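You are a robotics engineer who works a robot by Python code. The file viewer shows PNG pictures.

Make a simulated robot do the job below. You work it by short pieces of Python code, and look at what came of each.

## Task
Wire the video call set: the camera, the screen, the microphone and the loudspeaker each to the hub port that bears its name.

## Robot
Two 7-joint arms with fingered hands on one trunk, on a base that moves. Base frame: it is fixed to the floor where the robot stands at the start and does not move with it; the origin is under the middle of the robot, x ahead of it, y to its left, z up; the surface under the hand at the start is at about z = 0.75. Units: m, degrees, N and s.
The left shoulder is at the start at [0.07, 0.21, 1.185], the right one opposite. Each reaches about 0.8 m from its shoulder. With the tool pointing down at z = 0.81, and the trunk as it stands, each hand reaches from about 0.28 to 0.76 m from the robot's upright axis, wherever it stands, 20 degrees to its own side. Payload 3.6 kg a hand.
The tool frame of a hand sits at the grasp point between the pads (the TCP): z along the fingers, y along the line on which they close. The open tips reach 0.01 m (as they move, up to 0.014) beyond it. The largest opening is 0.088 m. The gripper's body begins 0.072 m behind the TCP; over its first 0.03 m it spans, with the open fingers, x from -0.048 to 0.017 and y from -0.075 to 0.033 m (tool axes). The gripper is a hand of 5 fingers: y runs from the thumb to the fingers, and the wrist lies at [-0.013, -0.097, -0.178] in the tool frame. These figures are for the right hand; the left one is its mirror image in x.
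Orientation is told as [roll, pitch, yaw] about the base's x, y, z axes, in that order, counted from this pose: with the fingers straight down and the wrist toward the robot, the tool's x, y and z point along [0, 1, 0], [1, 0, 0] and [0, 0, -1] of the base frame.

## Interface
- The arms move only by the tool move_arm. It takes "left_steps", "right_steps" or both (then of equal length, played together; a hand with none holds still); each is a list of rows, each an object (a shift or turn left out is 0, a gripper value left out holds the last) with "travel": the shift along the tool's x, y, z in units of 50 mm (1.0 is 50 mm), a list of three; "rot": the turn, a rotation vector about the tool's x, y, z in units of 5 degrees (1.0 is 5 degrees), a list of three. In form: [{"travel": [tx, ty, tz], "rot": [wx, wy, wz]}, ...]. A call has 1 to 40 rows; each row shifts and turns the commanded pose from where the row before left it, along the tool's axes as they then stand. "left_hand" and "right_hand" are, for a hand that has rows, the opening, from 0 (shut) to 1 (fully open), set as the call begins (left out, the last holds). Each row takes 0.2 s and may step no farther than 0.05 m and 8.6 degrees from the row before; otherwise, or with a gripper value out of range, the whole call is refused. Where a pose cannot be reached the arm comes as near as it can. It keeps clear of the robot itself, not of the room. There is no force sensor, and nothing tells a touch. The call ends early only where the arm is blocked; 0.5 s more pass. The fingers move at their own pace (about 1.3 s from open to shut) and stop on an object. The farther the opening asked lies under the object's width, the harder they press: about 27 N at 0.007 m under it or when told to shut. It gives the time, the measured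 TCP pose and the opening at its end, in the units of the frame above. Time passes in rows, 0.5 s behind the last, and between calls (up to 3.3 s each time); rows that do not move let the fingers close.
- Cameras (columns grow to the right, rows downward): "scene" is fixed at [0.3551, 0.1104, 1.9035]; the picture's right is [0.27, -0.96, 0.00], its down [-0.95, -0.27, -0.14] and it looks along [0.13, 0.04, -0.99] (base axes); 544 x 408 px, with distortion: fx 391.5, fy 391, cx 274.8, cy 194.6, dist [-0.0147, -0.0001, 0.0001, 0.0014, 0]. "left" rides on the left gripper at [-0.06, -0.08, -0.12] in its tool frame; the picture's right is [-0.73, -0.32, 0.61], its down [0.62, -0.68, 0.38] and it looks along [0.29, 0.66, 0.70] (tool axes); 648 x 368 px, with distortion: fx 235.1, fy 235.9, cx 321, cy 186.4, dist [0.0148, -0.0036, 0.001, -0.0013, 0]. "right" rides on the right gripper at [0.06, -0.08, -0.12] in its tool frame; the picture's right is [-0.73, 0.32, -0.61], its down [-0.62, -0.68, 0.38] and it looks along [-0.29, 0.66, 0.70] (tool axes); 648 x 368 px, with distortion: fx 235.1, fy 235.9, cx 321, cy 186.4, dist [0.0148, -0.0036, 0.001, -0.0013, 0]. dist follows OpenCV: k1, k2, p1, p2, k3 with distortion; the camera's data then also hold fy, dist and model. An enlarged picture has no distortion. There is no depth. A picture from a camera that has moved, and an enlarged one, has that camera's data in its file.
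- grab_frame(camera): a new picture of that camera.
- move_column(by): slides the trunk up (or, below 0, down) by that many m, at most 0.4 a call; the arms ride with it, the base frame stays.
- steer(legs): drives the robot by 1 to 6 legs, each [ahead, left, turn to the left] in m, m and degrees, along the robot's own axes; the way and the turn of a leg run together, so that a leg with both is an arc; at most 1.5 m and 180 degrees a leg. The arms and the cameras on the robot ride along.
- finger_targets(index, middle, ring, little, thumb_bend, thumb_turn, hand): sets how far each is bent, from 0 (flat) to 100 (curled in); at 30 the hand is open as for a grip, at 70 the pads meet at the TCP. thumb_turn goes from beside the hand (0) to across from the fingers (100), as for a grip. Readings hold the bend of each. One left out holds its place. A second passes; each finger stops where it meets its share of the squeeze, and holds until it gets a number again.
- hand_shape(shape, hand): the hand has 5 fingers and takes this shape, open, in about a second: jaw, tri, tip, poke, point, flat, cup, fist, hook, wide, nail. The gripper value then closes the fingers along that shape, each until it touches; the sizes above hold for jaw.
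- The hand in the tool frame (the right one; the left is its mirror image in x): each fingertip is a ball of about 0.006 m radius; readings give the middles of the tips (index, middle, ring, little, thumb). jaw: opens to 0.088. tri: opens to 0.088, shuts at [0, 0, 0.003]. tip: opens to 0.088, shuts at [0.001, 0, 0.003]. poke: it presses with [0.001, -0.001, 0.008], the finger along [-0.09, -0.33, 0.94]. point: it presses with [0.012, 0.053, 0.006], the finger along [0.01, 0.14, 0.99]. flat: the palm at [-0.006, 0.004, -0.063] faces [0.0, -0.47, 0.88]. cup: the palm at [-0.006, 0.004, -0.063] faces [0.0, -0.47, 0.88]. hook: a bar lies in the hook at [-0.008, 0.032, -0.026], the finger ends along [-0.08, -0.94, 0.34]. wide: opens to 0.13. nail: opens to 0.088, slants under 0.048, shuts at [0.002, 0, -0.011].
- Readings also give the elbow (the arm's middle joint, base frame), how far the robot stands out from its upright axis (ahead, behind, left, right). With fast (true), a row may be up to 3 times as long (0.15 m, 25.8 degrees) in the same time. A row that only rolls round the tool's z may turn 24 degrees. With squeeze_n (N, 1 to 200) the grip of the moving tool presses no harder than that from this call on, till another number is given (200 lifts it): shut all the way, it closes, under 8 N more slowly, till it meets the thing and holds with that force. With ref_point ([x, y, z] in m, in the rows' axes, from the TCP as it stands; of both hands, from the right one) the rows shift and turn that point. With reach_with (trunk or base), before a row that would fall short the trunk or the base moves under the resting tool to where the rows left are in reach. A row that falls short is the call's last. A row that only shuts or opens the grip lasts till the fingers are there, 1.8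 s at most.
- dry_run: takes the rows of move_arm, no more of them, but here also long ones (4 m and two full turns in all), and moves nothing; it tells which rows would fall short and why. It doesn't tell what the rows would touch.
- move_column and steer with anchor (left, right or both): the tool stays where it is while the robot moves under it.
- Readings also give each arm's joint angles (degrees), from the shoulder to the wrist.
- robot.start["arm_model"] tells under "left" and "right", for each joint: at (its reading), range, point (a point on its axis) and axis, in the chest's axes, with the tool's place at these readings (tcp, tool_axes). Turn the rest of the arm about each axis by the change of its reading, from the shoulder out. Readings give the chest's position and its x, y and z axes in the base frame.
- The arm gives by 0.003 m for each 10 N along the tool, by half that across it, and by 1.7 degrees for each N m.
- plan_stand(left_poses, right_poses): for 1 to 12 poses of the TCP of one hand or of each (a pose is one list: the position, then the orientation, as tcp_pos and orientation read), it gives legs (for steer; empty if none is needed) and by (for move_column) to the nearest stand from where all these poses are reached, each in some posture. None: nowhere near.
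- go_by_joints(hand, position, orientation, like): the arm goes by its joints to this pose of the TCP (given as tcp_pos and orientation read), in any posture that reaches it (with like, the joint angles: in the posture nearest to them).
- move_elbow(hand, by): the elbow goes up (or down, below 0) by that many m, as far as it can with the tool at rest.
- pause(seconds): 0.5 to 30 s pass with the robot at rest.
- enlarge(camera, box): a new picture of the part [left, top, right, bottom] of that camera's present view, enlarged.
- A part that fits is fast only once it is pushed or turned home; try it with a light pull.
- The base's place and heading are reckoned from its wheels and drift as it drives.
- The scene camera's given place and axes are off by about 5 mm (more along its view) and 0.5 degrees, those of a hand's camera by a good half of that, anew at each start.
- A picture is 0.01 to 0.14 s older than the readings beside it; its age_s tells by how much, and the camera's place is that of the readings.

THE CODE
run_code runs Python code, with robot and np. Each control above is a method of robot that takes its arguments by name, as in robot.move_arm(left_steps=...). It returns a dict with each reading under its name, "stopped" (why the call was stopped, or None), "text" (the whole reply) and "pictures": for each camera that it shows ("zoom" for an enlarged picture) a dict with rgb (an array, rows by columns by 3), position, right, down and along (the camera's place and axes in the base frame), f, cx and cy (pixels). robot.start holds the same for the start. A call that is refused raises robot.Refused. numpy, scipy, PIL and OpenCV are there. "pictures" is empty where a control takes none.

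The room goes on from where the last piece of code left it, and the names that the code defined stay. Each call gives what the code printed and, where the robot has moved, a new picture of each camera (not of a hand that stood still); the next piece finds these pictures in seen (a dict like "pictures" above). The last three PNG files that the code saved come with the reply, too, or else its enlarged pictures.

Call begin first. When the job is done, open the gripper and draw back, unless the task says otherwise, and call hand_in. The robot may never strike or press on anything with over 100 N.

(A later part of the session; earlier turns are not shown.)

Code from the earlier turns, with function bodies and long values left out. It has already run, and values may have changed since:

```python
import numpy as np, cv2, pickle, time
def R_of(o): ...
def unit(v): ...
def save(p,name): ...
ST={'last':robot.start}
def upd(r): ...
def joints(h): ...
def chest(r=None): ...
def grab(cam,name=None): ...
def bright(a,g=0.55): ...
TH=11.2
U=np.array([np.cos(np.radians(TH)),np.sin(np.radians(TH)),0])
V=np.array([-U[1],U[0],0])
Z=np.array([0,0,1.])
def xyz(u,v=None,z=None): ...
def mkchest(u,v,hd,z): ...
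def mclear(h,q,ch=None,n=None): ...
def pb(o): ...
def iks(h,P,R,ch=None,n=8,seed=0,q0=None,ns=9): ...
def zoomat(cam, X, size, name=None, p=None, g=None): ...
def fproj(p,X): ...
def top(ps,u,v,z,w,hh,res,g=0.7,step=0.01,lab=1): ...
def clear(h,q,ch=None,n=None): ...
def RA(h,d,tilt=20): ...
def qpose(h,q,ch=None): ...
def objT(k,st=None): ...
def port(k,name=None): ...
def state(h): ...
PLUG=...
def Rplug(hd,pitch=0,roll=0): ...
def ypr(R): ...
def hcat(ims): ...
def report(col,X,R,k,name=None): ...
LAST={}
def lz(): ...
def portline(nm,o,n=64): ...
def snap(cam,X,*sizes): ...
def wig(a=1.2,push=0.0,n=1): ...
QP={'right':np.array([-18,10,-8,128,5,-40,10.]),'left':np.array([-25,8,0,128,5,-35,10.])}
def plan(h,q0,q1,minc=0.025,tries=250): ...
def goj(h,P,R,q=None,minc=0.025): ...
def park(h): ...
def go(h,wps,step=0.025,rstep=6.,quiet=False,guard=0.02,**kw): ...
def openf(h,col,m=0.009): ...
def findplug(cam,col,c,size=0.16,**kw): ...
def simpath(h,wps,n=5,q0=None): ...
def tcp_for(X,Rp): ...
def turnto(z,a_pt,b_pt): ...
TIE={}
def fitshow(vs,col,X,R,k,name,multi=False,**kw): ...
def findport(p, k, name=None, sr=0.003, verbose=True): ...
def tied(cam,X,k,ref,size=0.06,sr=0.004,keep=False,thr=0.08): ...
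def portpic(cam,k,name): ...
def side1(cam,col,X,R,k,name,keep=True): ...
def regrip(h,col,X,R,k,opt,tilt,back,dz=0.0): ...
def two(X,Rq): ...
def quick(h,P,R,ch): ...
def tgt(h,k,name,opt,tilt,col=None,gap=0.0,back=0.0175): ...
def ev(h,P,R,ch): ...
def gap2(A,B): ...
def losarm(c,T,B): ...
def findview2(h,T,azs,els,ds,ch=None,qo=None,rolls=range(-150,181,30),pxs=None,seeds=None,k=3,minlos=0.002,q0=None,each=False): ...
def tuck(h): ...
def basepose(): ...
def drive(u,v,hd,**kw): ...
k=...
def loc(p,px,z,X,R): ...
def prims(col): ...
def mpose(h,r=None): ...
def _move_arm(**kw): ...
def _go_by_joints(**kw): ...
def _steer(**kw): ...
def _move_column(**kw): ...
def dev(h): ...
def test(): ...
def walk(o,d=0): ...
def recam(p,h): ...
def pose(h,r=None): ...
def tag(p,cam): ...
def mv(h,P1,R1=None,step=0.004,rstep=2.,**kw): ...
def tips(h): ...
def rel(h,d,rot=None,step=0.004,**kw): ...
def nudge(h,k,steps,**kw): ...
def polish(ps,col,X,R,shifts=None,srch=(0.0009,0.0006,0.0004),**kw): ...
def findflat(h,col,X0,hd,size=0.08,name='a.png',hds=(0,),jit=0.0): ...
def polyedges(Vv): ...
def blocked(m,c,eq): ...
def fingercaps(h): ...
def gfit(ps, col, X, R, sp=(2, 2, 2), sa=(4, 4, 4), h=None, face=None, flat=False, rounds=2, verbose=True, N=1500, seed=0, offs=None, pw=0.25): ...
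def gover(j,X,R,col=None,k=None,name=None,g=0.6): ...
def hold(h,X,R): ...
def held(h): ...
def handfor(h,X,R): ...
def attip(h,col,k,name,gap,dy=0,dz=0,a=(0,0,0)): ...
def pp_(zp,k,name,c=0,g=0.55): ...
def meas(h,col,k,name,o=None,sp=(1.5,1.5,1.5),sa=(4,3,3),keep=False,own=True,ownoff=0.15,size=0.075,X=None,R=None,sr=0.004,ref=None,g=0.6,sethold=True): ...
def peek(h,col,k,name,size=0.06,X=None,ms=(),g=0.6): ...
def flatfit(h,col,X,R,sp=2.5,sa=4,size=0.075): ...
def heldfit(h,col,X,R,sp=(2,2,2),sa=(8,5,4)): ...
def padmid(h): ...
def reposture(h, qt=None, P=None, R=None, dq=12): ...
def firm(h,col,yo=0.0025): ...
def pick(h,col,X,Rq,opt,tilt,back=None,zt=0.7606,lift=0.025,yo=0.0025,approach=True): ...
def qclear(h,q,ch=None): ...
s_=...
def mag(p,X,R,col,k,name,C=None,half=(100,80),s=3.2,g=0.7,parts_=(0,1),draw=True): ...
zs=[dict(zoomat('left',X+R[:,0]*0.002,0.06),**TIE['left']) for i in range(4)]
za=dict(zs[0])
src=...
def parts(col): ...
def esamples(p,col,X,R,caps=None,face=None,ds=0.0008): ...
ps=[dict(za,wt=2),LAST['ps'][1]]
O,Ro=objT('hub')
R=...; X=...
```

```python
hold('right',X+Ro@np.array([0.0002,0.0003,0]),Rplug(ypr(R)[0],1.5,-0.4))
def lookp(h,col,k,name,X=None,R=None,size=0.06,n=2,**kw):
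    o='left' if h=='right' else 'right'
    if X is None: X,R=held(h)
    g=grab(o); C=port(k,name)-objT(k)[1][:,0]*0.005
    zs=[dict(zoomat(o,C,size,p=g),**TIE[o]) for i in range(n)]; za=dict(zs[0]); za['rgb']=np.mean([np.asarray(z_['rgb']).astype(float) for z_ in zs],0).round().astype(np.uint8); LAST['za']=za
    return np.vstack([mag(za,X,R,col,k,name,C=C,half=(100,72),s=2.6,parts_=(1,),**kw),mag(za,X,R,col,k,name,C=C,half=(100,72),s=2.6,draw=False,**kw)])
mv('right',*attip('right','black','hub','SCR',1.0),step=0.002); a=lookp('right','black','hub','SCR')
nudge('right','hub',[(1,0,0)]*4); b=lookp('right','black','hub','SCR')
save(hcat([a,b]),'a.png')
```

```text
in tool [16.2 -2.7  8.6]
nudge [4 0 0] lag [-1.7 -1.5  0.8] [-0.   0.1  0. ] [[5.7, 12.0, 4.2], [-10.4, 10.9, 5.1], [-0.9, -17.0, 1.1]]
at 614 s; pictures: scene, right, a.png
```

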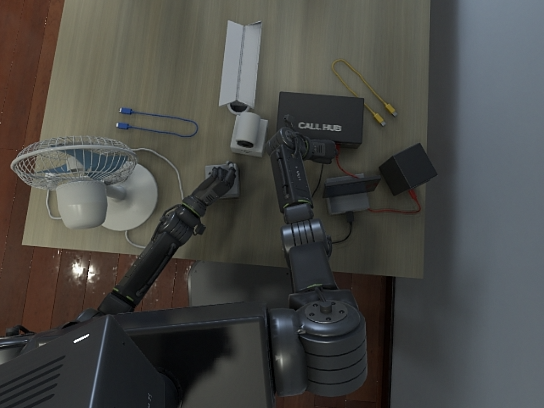

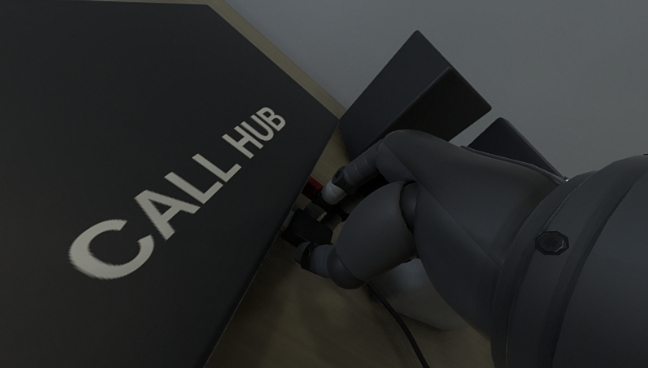

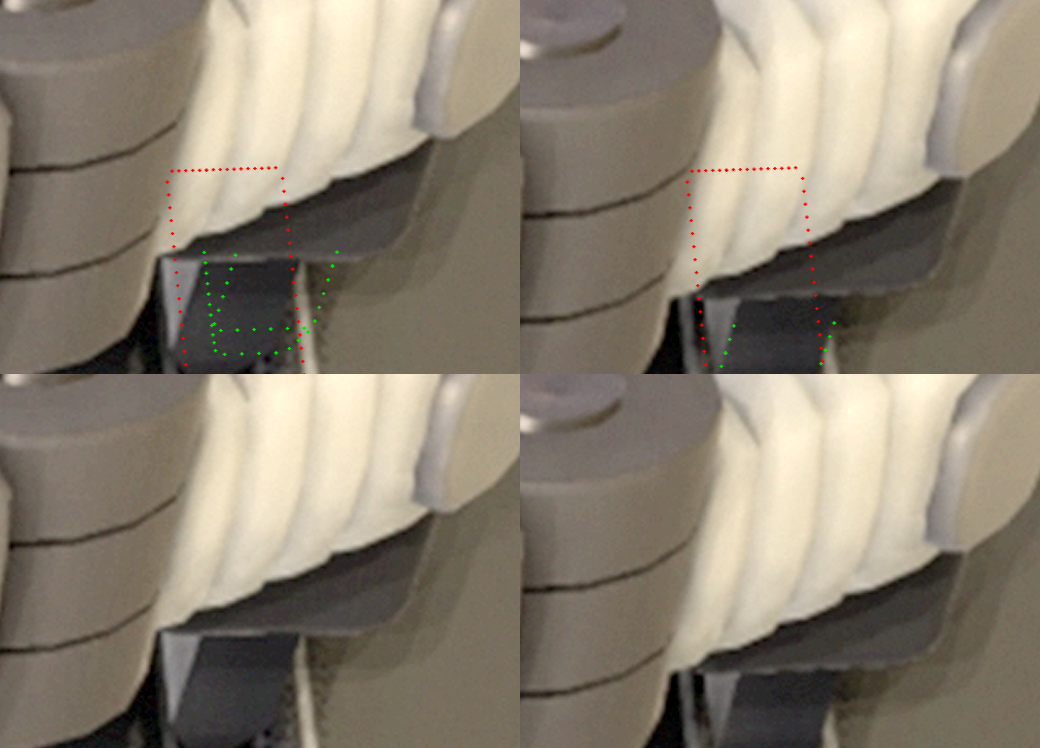

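```python
def lookp(h,col,k,name,X=None,R=None,size=0.06,n=2,half=(100,72),s=2.6,**kw):
    o='left' if h=='right' else 'right'
    if X is None: X,R=held(h)
    g=grab(o); O,Ro=objT(k); sd=np.sign((g['position']-port(k,name))@Ro[:,1]); C=port(k,name)-Ro[:,0]*0.003+Ro[:,1]*sd*0.005
    zs=[dict(zoomat(o,C,size,p=g),**TIE[o]) for i in range(n)]; za=dict(zs[0]); za['rgb']=np.mean([np.asarray(z_['rgb']).astype(float) for z_ in zs],0).round().astype(np.uint8); LAST['za']=za
    return np.vstack([mag(za,X,R,col,k,name,C=C,half=half,s=s,parts_=(1,),**kw),mag(za,X,R,col,k,name,C=C,half=half,s=s,draw=False,**kw)])
a=lookp('right','black','hub','SCR'); zr=zoomat('right',held('right')[0]-U*0.005,0.1)
save(hcat([a,np.vstack([bright(zr,0.6),bright(zoomat('left',port('hub','SCR')-U*0.02+Z*0.02,0.16),0.5)])]),'a.png')
```

```text
at 614 s; pictures: a.png
```

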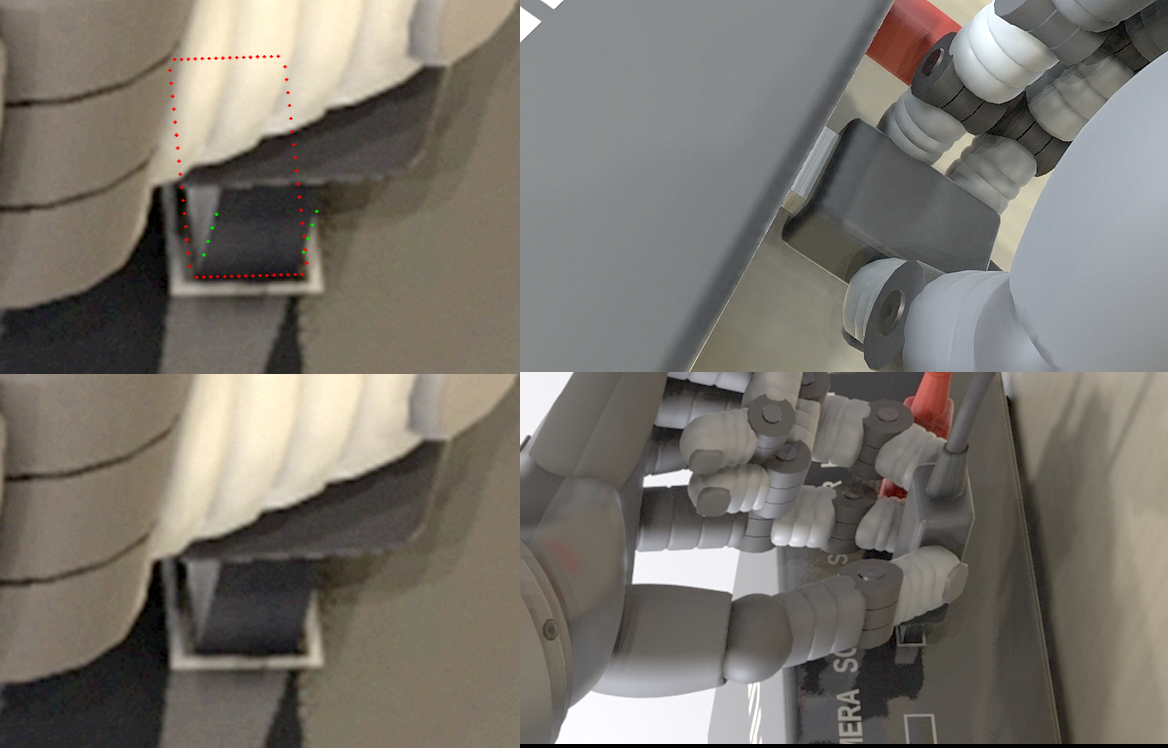

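```python
ims=[]
for p_ in (3.0,3.0):
    nudge('right','hub',wig(0.6,p_,1)); ims.append(lookp('right','black','hub','SCR',n=1))
save(hcat(ims),'a.png')
```

```text
nudge [3. 0. 0.] lag [-3.1  0.1  0.7] [-0.   0.2  0. ] [[5.7, 12.0, 4.2], [-10.1, 10.5, 6.3], [-2.8, -16.7, 0.7]]
nudge [3. 0. 0.] lag [-3.  -0.3 -0.1] [-0.1  0.1 -0.1] [[5.7, 12.0, 4.2], [-10.1, 10.5, 6.3], [-2.8, -17.1, 1.1]]
at 618 s; pictures: scene, right, a.png
```

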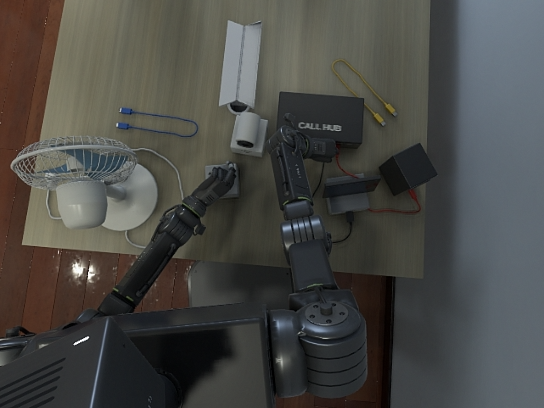

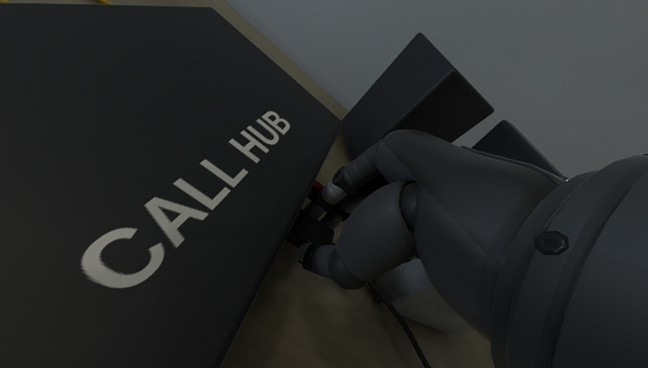

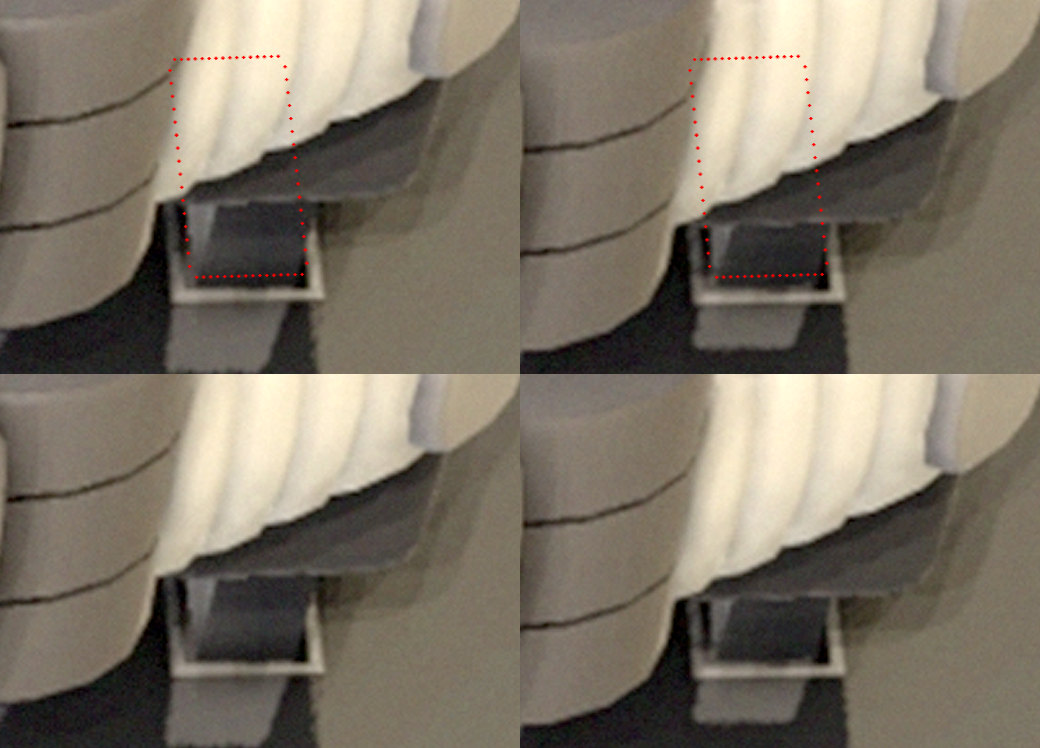

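```python
ims=[]
for p_ in (1.5,1.5):
    nudge('right','hub',wig(0.8,p_,1)); ims.append(lookp('right','black','hub','SCR',n=1))
save(hcat(ims),'a.png')
```

```text
nudge [ 1.5  0.  -0. ] lag [-4.1 -1.3 -1.2] [-0.   0.2 -0.1] [[5.7, 12.0, 4.2], [-10.2, 11.5, 5.8], [-3.0, -15.4, 0.8]]
nudge [ 1.5  0.  -0. ] lag [-3.2 -0.2 -0.5] [-0.   0.2 -0.1] [[5.0, 12.3, 5.5], [-10.2, 11.5, 5.8], [-3.0, -15.4, 0.8]]
at 622 s; pictures: scene, right, a.png
```

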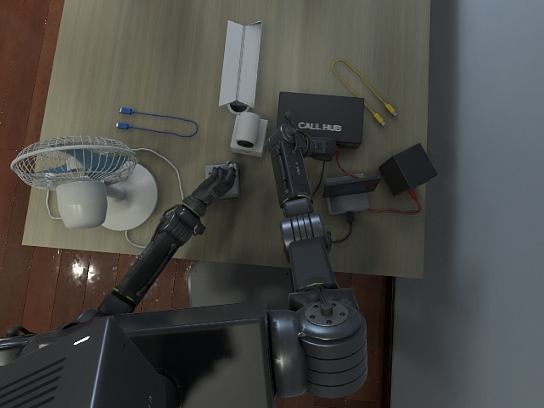

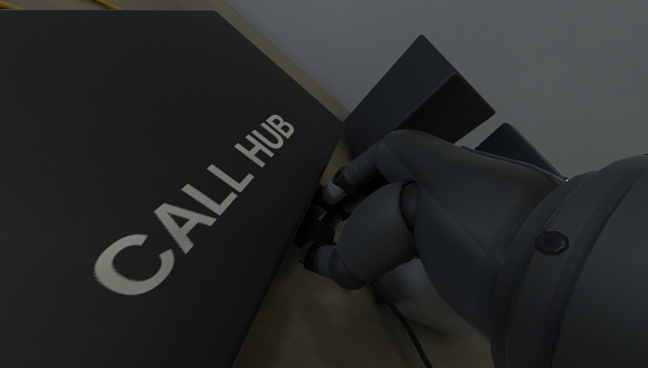

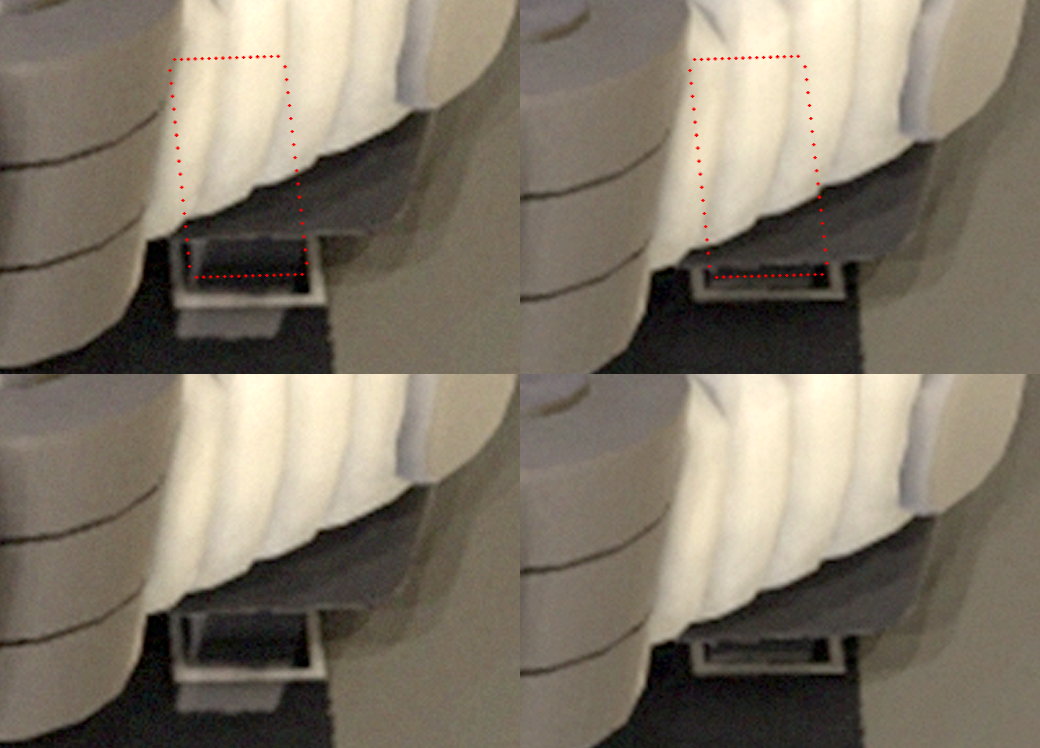

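```python
ims=[]
for p_ in (1.8,1.5):
    nudge('right','hub',wig(0.9,p_,1)); ims.append(lookp('right','black','hub','SCR',n=1))
save(hcat(ims),'a.png')
```

```text
nudge [ 1.8  0.  -0. ] lag [-3.6  0.1 -0.6] [-0.   0.2 -0.2] [[5.0, 12.3, 5.5], [-10.2, 11.5, 5.8], [-3.0, -15.4, 0.8]]
nudge [ 1.5  0.  -0. ] lag [-4.8  0.2 -0.7] [-0.   0.2 -0.2] [[5.0, 12.3, 5.5], [-10.2, 11.5, 5.8], [-3.0, -15.4, 0.8]]
at 625 s; pictures: scene, a.png
```

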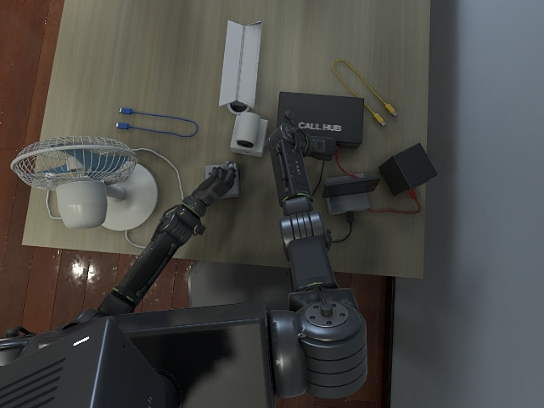

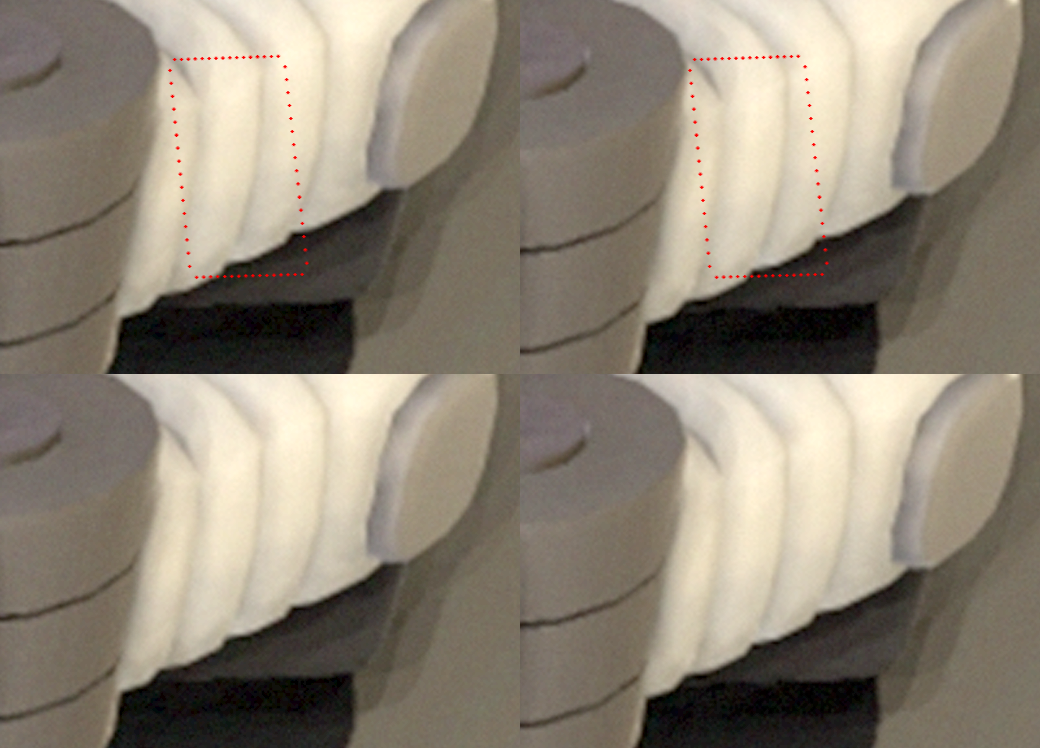

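```python
ims=[]
nudge('right','hub',[(-1,0,0)]*7); ims.append(lookp('right','black','hub','SCR',n=1))
nudge('right','hub',[(0.75,0,0)]*2); openf('right','black',0.003)
nudge('right','hub',[(-1,0,4),(-3,0,8),(-5,0,10),(-8,2,12),(-10,5,15)]); 
ims.append(lookp('right','black','hub','SCR',X=port('hub','SCR'),R=objT('hub')[1],n=1))
zr=zoomat('right',port('hub','SCR')-U*0.01,0.09)
save(hcat(ims+[np.rot90(bright(zr,0.6))[:,50:310]]),'a.png'); state('right')
```

```text
nudge [-7  0  0] lag [ 0.4  0.4 -0.5] [-0.   0.1 -0.1] [[5.0, 12.3, 5.5], [-10.8, 11.3, 6.7], [-0.7, -17.6, 1.6]]
nudge [1.5 0.  0. ] lag [-1.   0.3 -0.3] [-0.   0.1 -0.1] [[5.0, 12.3, 5.5], [-10.8, 11.3, 6.7], [-0.7, -17.6, 1.6]]
nudge [-27   7  49] lag [-1.9 -0.1  0.3] [ 0.1  0.1 -0.1] [[5.7, 19.8, 3.2], [-10.1, 20.3, 4.2], [-1.4, -19.1, 2.2]]
right uvz [ 0.6559 -0.0846  0.8408] ori [  5.8  -9.6 -76.7] w 0.0253 q [ 12.  -8.   8.  69. -57. -81. 103.] clear (0.038, 'hub') arm (0.068, 'cambarrel') chest z 1.37
at 630 s; pictures: scene, right, a.png
```

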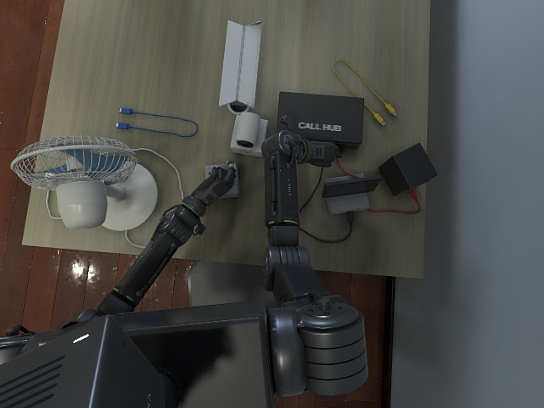

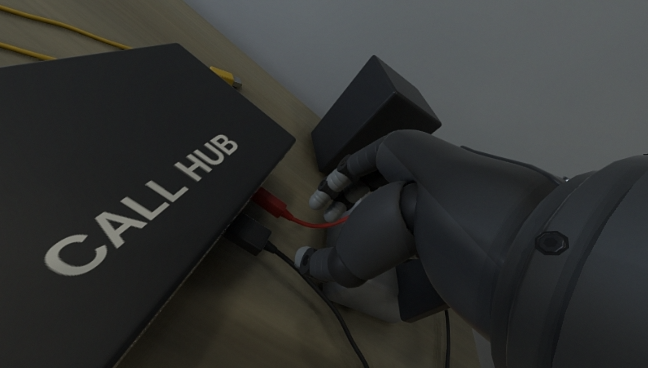

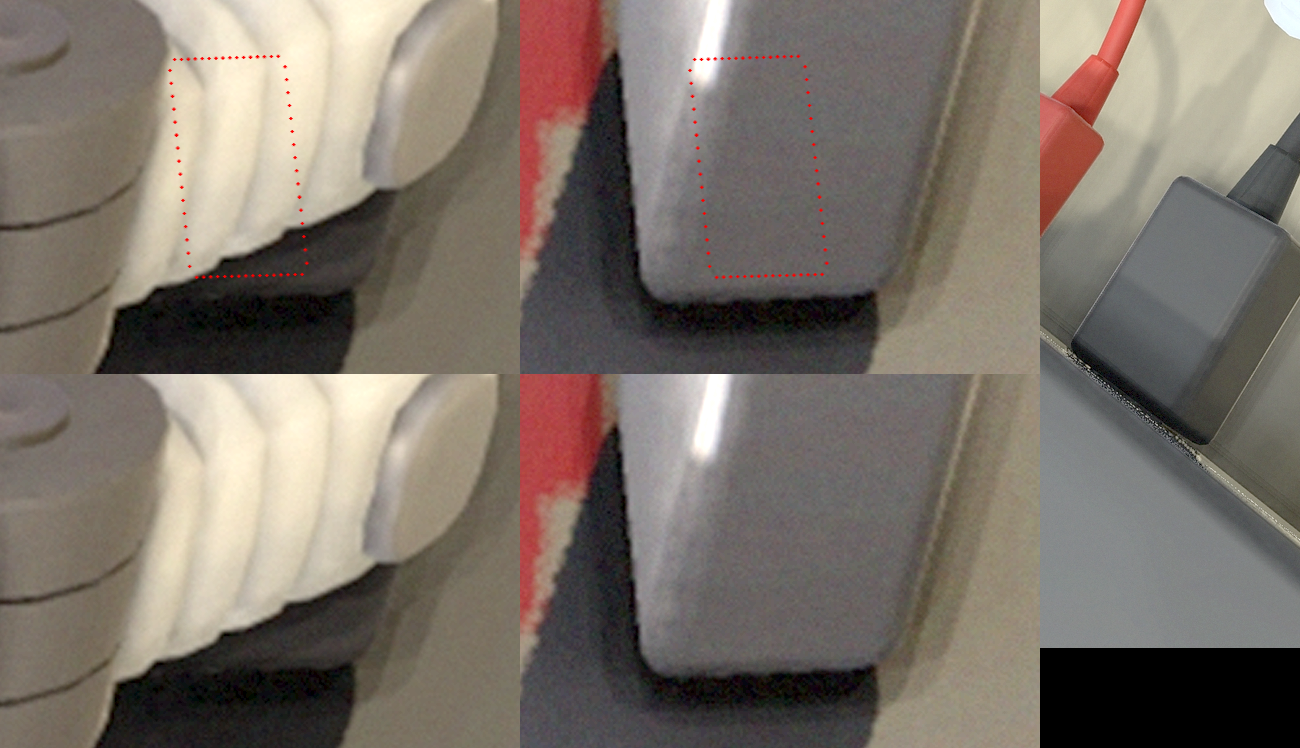

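```python
go('right',[(xyz(0.62,-0.05,0.93),RA('right',20,15))],step=0.02); 
rel('left',Z*0.02-U*0.03,step=0.02); tuck('left'); park('right')
g=grab('scene'); z=zoomat('scene',xyz(0.68,0.3,0.757),0.62); z2=zoomat('scene',xyz(0.62,0.17,0.757),0.25)
save(top([g,z,z2],0.66,0.3,0.757,0.66,0.5,0.0006,step=0.02,lab=2),'a.png')
for st in [(0.15,0.15,10),(0.18,0.2,20),(0.18,0.28,25)]:
  for zc in (1.37,1.28,1.2):
    ch=mkchest(*st,zc); s=''
    for v_ in (0.28,0.33,0.38,0.43):
        e=ev('right',xyz(0.714,v_,0.761),RA('right',88,10),ch)
        if e: cl=clear('right',e[2],ch); cl.pop('table'); k=min(cl,key=cl.get)
        s+=' | %.2f '%v_+('m%2.0f %s %3.0f'%(e[0],k,cl[k]*1000) if e else ' -- ')
    print(st,zc,s)
```

```text
right at uvz [ 0.62 -0.05  0.93] err mm [ 0. -0.  0.] q [ -7.  -6.   1. 109. -40. -81.  81.] (0.168, 'screen')
left rel [-30.   0.  20.] -> [0.5501 0.1859 0.9109] dev (array([ 1.5,  1.2, -1.2]), array([-0.2 ,  0.22,  0.14]))
left goj legs 2 (0.033, 'fanbase') uvz [0.1626 0.493  0.8142] q [-56.  13.  11. 115.   5. -54.   9.] dq 1 (0.143, 'body')
right goj legs 1 (0.054, 'screen') uvz [0.6184 0.0804 1.0416] q [-18.  10.  -8. 128.   5. -40.  10.] dq 0 (0.09, 'body')
(0.15, 0.15, 10) 1.37  | 0.28  --  | 0.33  --  | 0.38  --  | 0.43  -- 
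(0.15, 0.15, 10) 1.28  | 0.28 m22 plate  18 | 0.33  --  | 0.38  --  | 0.43  -- 
(0.15, 0.15, 10) 1.2  | 0.28 m27 plate  18 | 0.33 m20 fanhead  47 | 0.38 m 5 fanhead  10 | 0.43  -- 
(0.18, 0.2, 20) 1.37  | 0.28 m36 plate  18 | 0.33 m23 fanhead  47 | 0.38  --  | 0.43  -- 
(0.18, 0.2, 20) 1.28  | 0.28 m28 plate  18 | 0.33 m29 fanhead  47 | 0.38 m28 fanhead  10 | 0.43 m15 fanhead -17
(0.18, 0.2, 20) 1.2  | 0.28 m20 plate  18 | 0.33 m22 fanhead  47 | 0.38 m23 fanhead  10 | 0.43 m22 fanhead -16
(0.18, 0.28, 25) 1.37  | 0.28 m43 plate  18 | 0.33 m40 fanhead  47 | 0.38 m39 fanhead  10 | 0.43 m25 fanhead -30
(0.18, 0.28, 25) 1.28  | 0.28 m29 plate  18 | 0.33 m27 fanhead  47 | 0.38 m27 fanhead  10 | 0.43 m26 fanhead -16
(0.18, 0.28, 25) 1.2  | 0.28 m23 plate  18 | 0.33 m21 fanhead  47 | 0.38 m21 fanhead  10 | 0.43 m21 fanhead -16
at 639 s; pictures: scene, right, left, a.png
```

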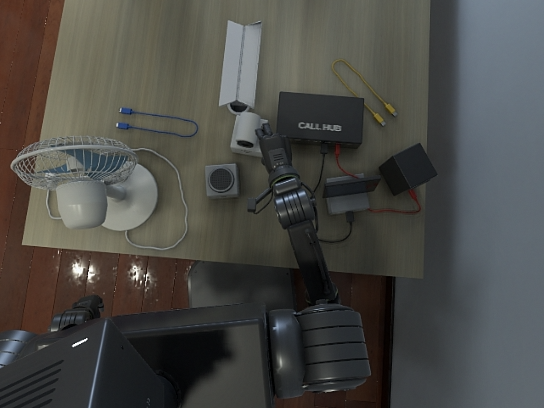

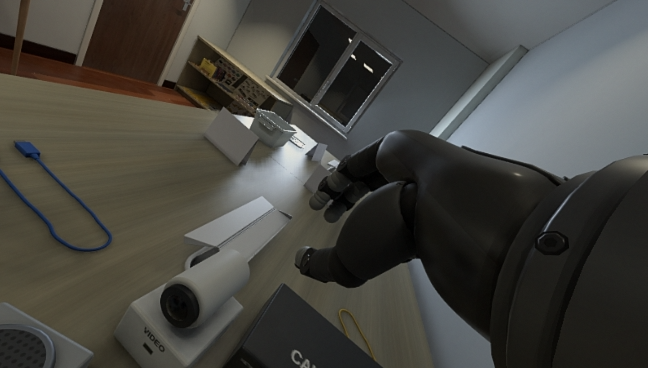

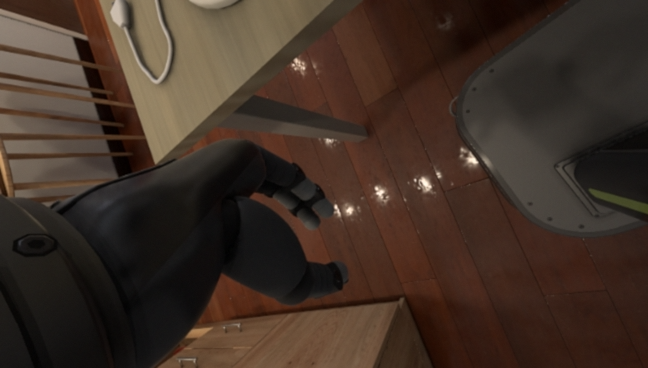

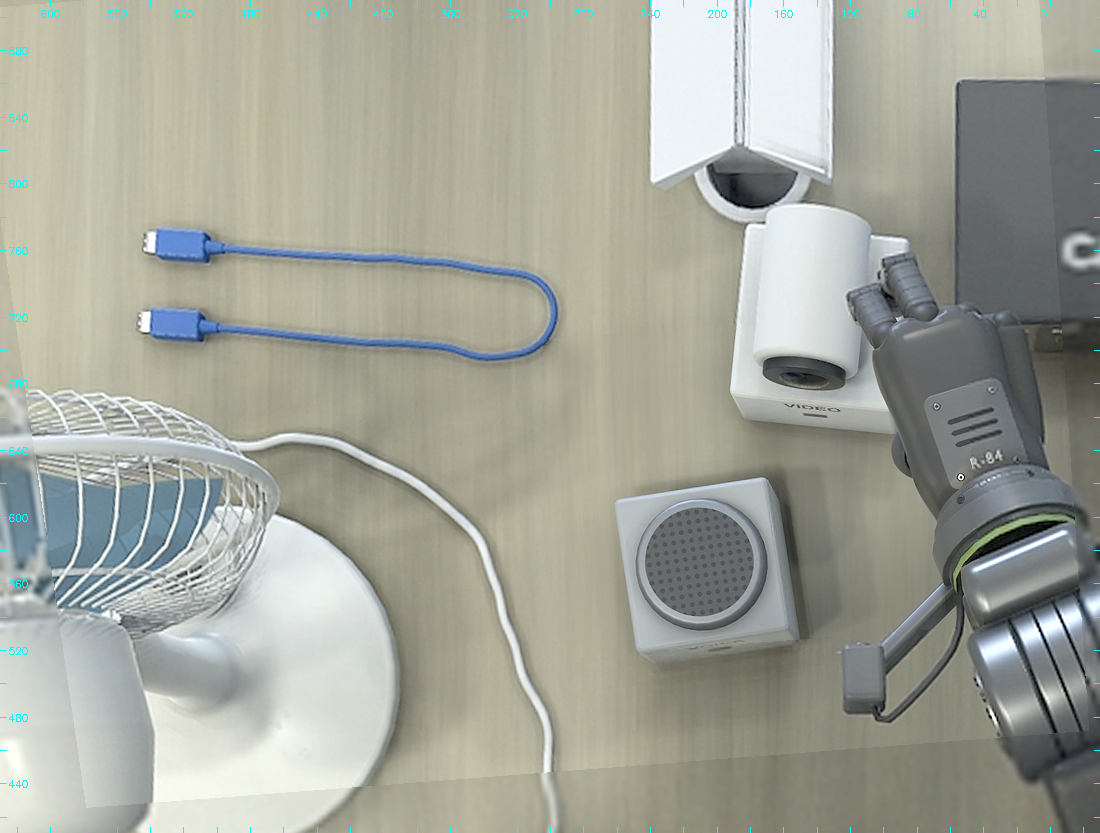

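```python
c0,C0=chest()
def pokeP(u,v,z,R): return xyz(u,v,z)-R@np.array([0.001,-0.001,0.008])
for zc in (1.28,1.22):
  ch=(np.r_[c0[:2],zc],C0)
  for yaw,pit in ((45,0),(45,-15),(60,-15),(60,-30)):
    R=R_of([0,pit,TH+yaw]); s=''
    for v_ in (0.25,0.40,0.44,0.47):
        e=ev('right',pokeP(0.708,v_,0.754,R),R,ch)
        if e: cl=clear('right',e[2],ch); cl.pop('table'); k=min(cl,key=cl.get)
        s+=' | %.2f '%v_+('m%2.0f %s %3.0f'%(e[0],k,cl[k]*1000) if e else ' -- ')
    print(zc,yaw,pit,s)
  print('left',mclear('left',joints('left'),ch),'right',mclear('right',joints('right'),ch))
```

```text
1.28 45 0  | 0.25 m32 cambarrel -17 | 0.40  --  | 0.44  --  | 0.47  -- 
1.28 45 -15  | 0.25 m37 cambarrel -44 | 0.40  --  | 0.44  --  | 0.47  -- 
1.28 60 -15  | 0.25 m36 cambarrel -54 | 0.40  --  | 0.44  --  | 0.47  -- 
1.28 60 -30  | 0.25 m37 cambarrel -56 | 0.40  --  | 0.44  --  | 0.47  -- 
left (0.106, 'table') right (0.054, 'cambarrel')
1.22 45 0  | 0.25 m39 cambarrel -17 | 0.40  --  | 0.44  --  | 0.47  -- 
1.22 45 -15  | 0.25 m44 cambarrel -44 | 0.40 m12 mic  41 | 0.44  --  | 0.47  -- 
1.22 60 -15  | 0.25 m44 cambarrel -54 | 0.40 m10 cambarrel  25 | 0.44  --  | 0.47  -- 
1.22 60 -30  | 0.25 m47 cambarrel -56 | 0.40 m15 mic  -1 | 0.44  --  | 0.47  -- 
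left (0.104, 'table') right (0.023, 'cambarrel')
at 639 s; pictures: none, as the robot has not moved
```

```python
def worst(h,q,ch):
    cl=clear(h,q,ch); cl.pop('table'); k=min(cl,key=cl.get); return '%s %3.0f'%(k,cl[k]*1000)
for st in [(0.18,0.26,22,1.30),(0.18,0.26,22,1.36)]:
  ch=mkchest(*st)
  for yaw,pit in ((45,0),(45,10),(60,10),(30,10),(75,15),(45,20)):
    R=R_of([0,pit,TH+yaw]); s=''
    for v_ in (0.25,0.27,0.40,0.44):
        e=ev('right',pokeP(0.708,v_,0.754,R),R,ch)
        s+=' | %.2f '%v_+('m%2.0f %s'%(e[0],worst('right',e[2],ch)) if e else ' -- ')
    print(st,yaw,pit,s)
  print('left',mclear('left',joints('left'),ch),'right',mclear('right',joints('right'),ch),[mclear('right',joints('right')+np.array([0,0,d,0,0,0,0]),ch) for d in (10,20)])
```

```text
(0.18, 0.26, 22, 1.3) 45 0  | 0.25 m57 cambarrel -17 | 0.27 m49 cambarrel -10 | 0.40 m44 fanhead  38 | 0.44 m36 fanhead  15
(0.18, 0.26, 22, 1.3) 45 10  | 0.25 m50 plate   2 | 0.27 m49 plate  15 | 0.40 m39 fanhead  35 | 0.44 m30 fanhead   9
(0.18, 0.26, 22, 1.3) 60 10  | 0.25 m52 cambarrel   1 | 0.27 m51 cambarrel  12 | 0.40 m38 fanhead  47 | 0.44 m29 fanhead  17
(0.18, 0.26, 22, 1.3) 30 10  | 0.25 m44 plate   1 | 0.27 m43 plate  12 | 0.40 m38 fanhead  22 | 0.44 m29 fanhead  -2
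(0.18, 0.26, 22, 1.3) 75 15  | 0.25 m47 plate   3 | 0.27 m47 plate  12 | 0.40 m33 fanhead  44 | 0.44 m15 fanhead  -5
(0.18, 0.26, 22, 1.3) 45 20  | 0.25 m43 plate   1 | 0.27 m43 plate  13 | 0.40 m31 fanhead  27 | 0.44 m 9 fanhead -26
left (0.154, 'table') right (0.06, 'fanhead') [(0.082, 'cambarrel'), (0.086, 'cambarrel')]
(0.18, 0.26, 22, 1.36) 45 0  | 0.25 m59 cambarrel -17 | 0.27 m54 cambarrel -10 | 0.40 m33 fanhead  32 | 0.44 m17 fanhead  -5
(0.18, 0.26, 22, 1.36) 45 10  | 0.25 m55 plate   2 | 0.27 m52 plate  15 | 0.40 m23 fanhead  15 | 0.44  -- 
(0.18, 0.26, 22, 1.36) 60 10  | 0.25 m53 cambarrel   1 | 0.27 m51 cambarrel  12 | 0.40  --  | 0.44  -- 
(0.18, 0.26, 22, 1.36) 30 10  | 0.25 m51 plate   1 | 0.27 m50 plate  12 | 0.40 m25 fanhead   7 | 0.44  -- 
(0.18, 0.26, 22, 1.36) 75 15  | 0.25 m46 plate   3 | 0.27 m43 plate  12 | 0.40  --  | 0.44  -- 
(0.18, 0.26, 22, 1.36) 45 20  | 0.25 m49 plate   1 | 0.27 m46 plate  13 | 0.40  --  | 0.44  -- 
left (0.176, 'table') right (0.059, 'fanhead') [(0.104, 'fanhead'), (0.146, 'cambarrel')]
at 639 s; pictures: none, as the robot has not moved
```

```python
QP2=QP['right']+np.array([5,0,14,6,0,0,0]); goj('right',*qpose('right',QP2),QP2)
ch=mkchest(0.18,0.26,22,1.30); print(mclear('right',joints('right'),ch))
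drive(0.18,0.26,22); upd(robot.move_column(by=1.30-chest()[0][2])); print(mclear('right',joints('right')),mclear('left',joints('left')))
upd(robot.hand_shape(shape='poke',hand='right')); print(ST['last']['right_fingertips'])
Rp=R_of([0,10,TH+60]); Pp=pokeP(0.708,0.37,0.80,Rp); e=ev('right',Pp,Rp,chest()); print(e,plan('right',joints('right'),e[2]))
```

```text
right goj legs 1 (0.09, 'body') uvz [ 0.6713 -0.0171  1.1404] q [-14.  12.   6. 134.   4. -40.  13.] dq 3 (0.109, 'body')
(0.114, 'fanhead')
base [ 0.1806  0.2623 21.802 ] [0.1267, 0.2916, 32.9]
(0.113, 'fanhead') (0.153, 'table')
[[0.0008, 0.0038, 0.0035], [-0.0082, -0.003, -0.0364], [-0.0213, -0.0056, -0.0437], [-0.0319, -0.0074, -0.0444], [0.0102, 0.0009, -0.0324]]
(44.9755728669116, 0.06, array([ 58.0024,  26.5177, -96.2605,  70.0315,  58.2606, -36.0244,  18.9588])) ([array([ 33.705 ,  39.0058, -42.7077,  94.0875,  29.6472, -44.5454,  20.369 ]), array([ 58.0024,  26.5177, -96.2605,  70.0315,  58.2606, -36.0244,  18.9588])], (0.033, 'fanhead'))
at 646 s; pictures: scene, right, left
```

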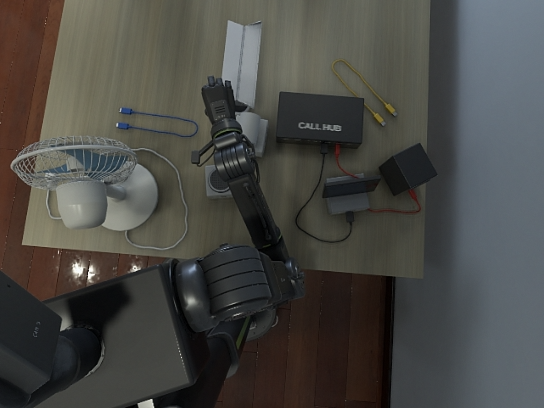

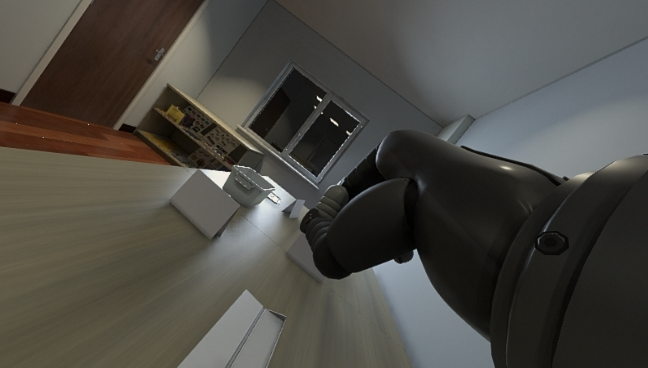

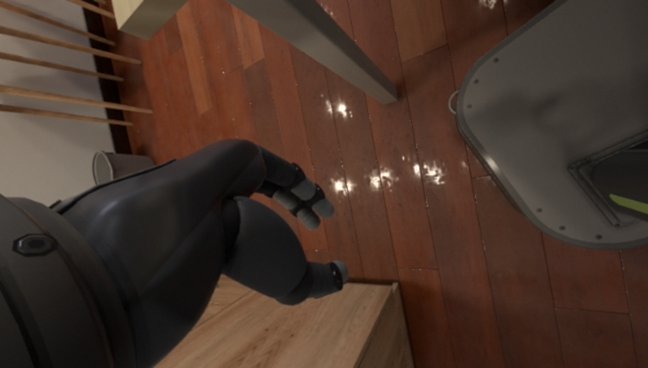

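```python
Pp=pokeP(0.705,0.29,0.86,Rp); o=iks('right',Pp,Rp,None,4,q0=e[2]); o.sort(key=lambda s:-(min(s[0]/25,s[1][0]/0.08,1.2)-np.linalg.norm(s[2]-np.array([30,20,-55,80,30,-45,40]))/300)); pb(o[:2])
goj('right',Pp,Rp,o[0][2],minc=0.04)
simpath('right',[(pokeP(0.705,0.35,0.80,Rp),Rp),(pokeP(0.705,0.41,0.754,Rp),Rp),(pokeP(0.705,0.28,0.754,Rp),Rp)])
go('right',[(pokeP(0.705,0.34,0.81,Rp),Rp)])
vr=snap('right',xyz(0.71,0.42,0.753),0.25); save(top(vr,0.72,0.42,0.753,0.32,0.16,0.0003,step=0.01,lab=2),'a.png')
```

```text
m30 (0.099, 'fanhead') [ 45.  44. -71.  92.  53. -51.  10.] elb [ 0.56 -0.02  1.14]
   m32 (0.099, 'fanhead') [ 48.  44. -76.  92.  55. -49.  12.] elb [ 0.56 -0.02  1.15]
right goj legs 2 (0.054, 'fanhead') uvz [0.7071 0.2916 0.8677] q [ 44.  44. -70.  92.  53. -51.  10.] dq 1 (0.065, 'plate')
[0.707 0.352 0.808] [ 44.  29. -72.  74.  49. -46.   8.] m35 (0.053, 'fanhead') err 0.0000
[0.707 0.412 0.762] [ 45.  13. -74.  51.  51. -39.   2.] m36 (0.038, 'fanhead') err 0.0000
[0.707 0.282 0.762] [ 38.  36. -73.  72.  54. -37.   0.] m44 (0.018, 'cambarrel') err 0.0000
right at uvz [0.7071 0.3416 0.8177] err mm [ 0. -0. -0.] q [ 44.  32. -73.  78.  50. -47.  10.] (0.069, 'fanhead')
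at 650 s; pictures: scene, right, a.png
```

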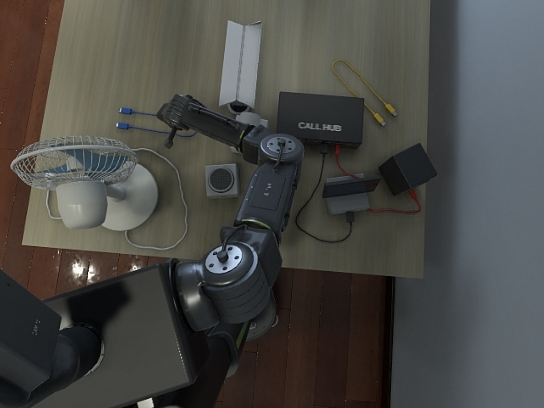

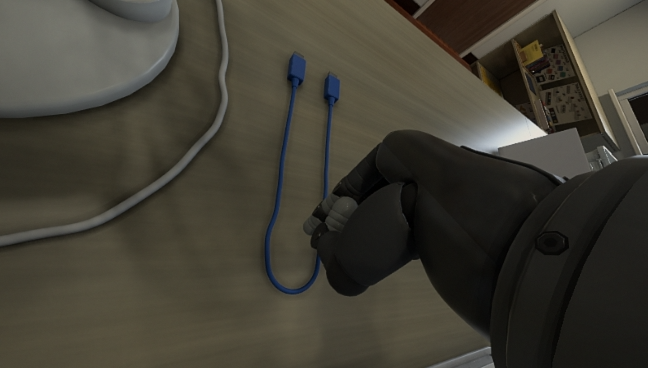

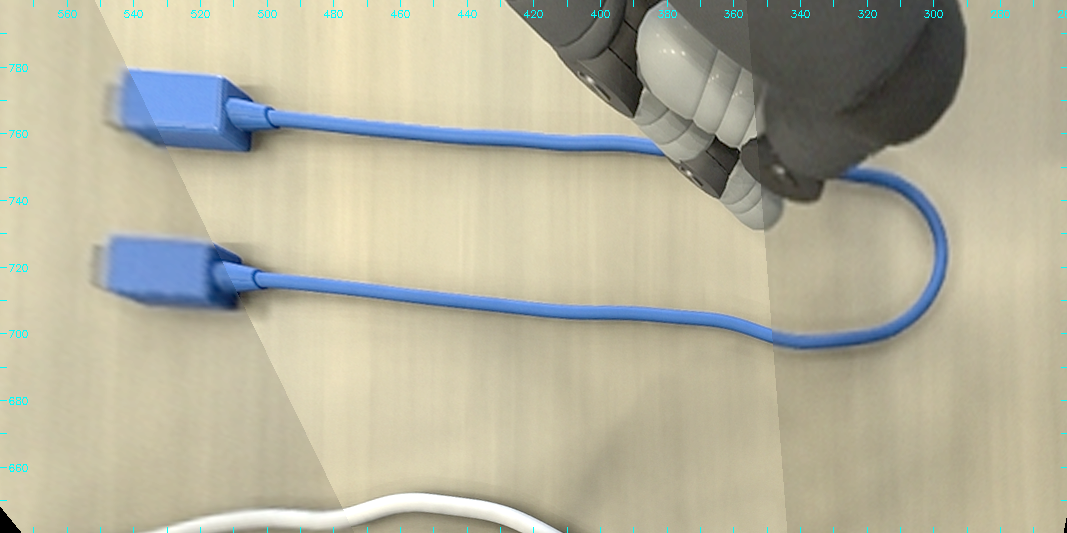

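```python
tipc=np.array(ST['last']['right_fingertips'][0])
def tipP(u,v,z,R=Rp): return xyz(u,v,z)-R@tipc
go('right',[(tipP(0.7065,0.41,0.78),Rp)]); mv('right',tipP(0.7065,0.41,0.764),Rp,0.004); a=zoomat('right',xyz(0.7065,0.41,0.755),0.09)
mv('right',tipP(0.7065,0.41,0.7585),Rp,0.002); print(dev('right'),tips('right')); b=zoomat('right',xyz(0.7065,0.41,0.755),0.09)
mv('right',tipP(0.705,0.37,0.7585),Rp,0.008); print(dev('right'),tips('right')); state('right')
save(hcat([bright(a),bright(b)]),'a.png')
```

```text
right at uvz [0.7085 0.4086 0.7834] err mm [0. 0. 0.] q [ 45.  17. -74.  59.  49. -43.   6.] (0.037, 'fanhead')
(array([1.7, 0. , 0.6]), array([-0.22,  0.02, -0.18])) [[2.4, 0.8, 3.3], [-7.9, -3.4, -39.1], [4.7, -2.0, -34.2]]
(array([0.4, 0.9, 1.4]), array([-0.22,  0.02, -0.18])) [[2.1, 0.1, 3.1], [-7.9, -3.4, -39.1], [4.7, -2.0, -34.2]]
right uvz [0.707  0.3686 0.7619] ori [ 0.  10.  71.2] w 0.0 q [ 42.  22. -73.  62.  49. -40.   4.] clear (0.004, 'table') arm (0.064, 'cambarrel') chest z 1.3
at 655 s; pictures: scene, right, a.png
```

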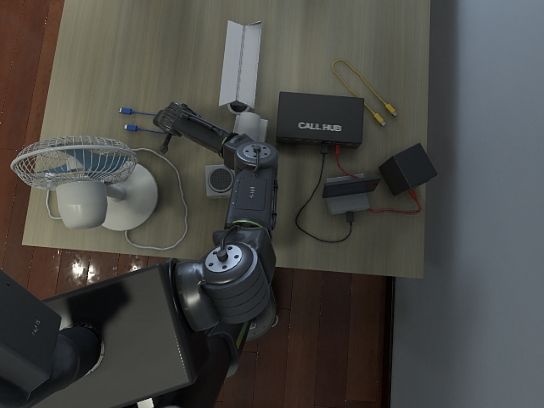

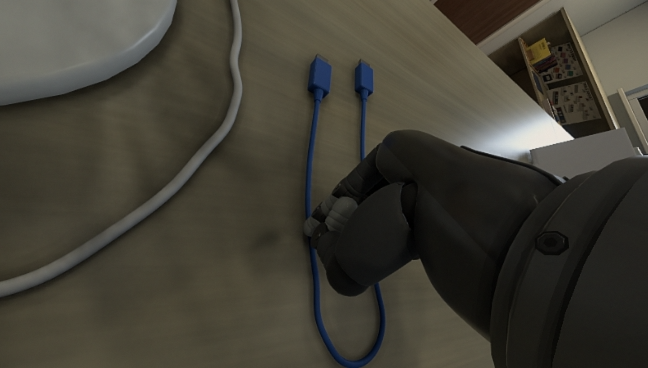

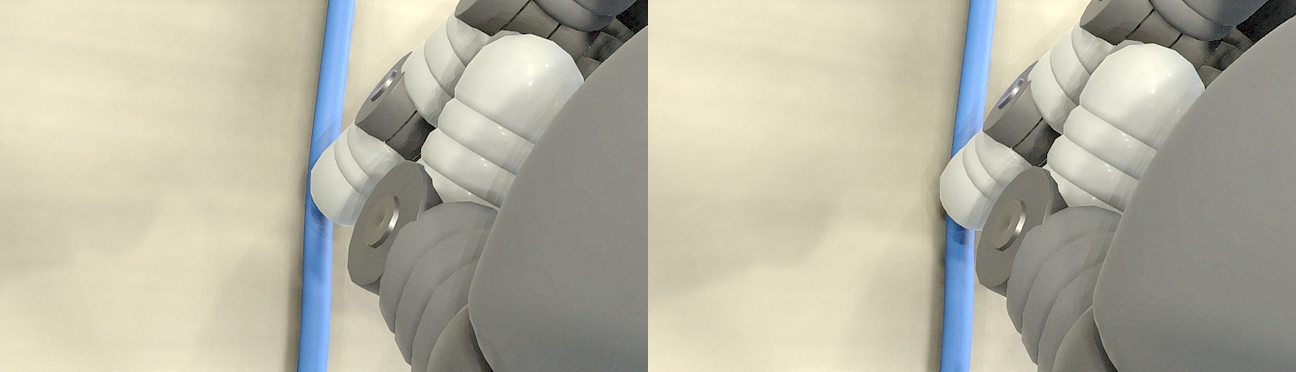

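```python
tipc=np.array([0.0021,0.0001,0.0031]); P,_=pose('right')
for v_ in (0.04,0.045):
    P=P-V*v_; mv('right',P,Rp,0.006); print(dev('right'),tips('right'),worst('right',joints('right'),chest()))
mv('right',P+Z*0.03+V*0.02,Rp,0.01)
vr=snap('right',xyz(0.71,0.36,0.753),0.3); g=grab('scene'); z=zoomat('scene',xyz(0.72,0.38,0.757),0.45)
save(np.vstack([top(vr,0.72,0.36,0.753,0.4,0.16,0.0004,step=0.01,lab=2),top([g,z],0.72,0.36,0.753,0.4,0.16,0.0004,step=0.01,lab=2)]),'a.png')
```

```text
(array([-0.6, -0.2, -0.5]), array([-0.14, -0.04, -0.18])) [[2.1, 0.1, 3.1], [-7.9, -3.4, -39.1], [4.7, -2.0, -34.2]] cambarrel  41
(array([1.6, 0.2, 0.1]), array([-0.14, -0.04, -0.18])) [[2.1, 0.1, 3.1], [-7.9, -3.4, -39.1], [4.7, -2.0, -34.2]] cambarrel  21
at 661 s; pictures: scene, right, a.png
```

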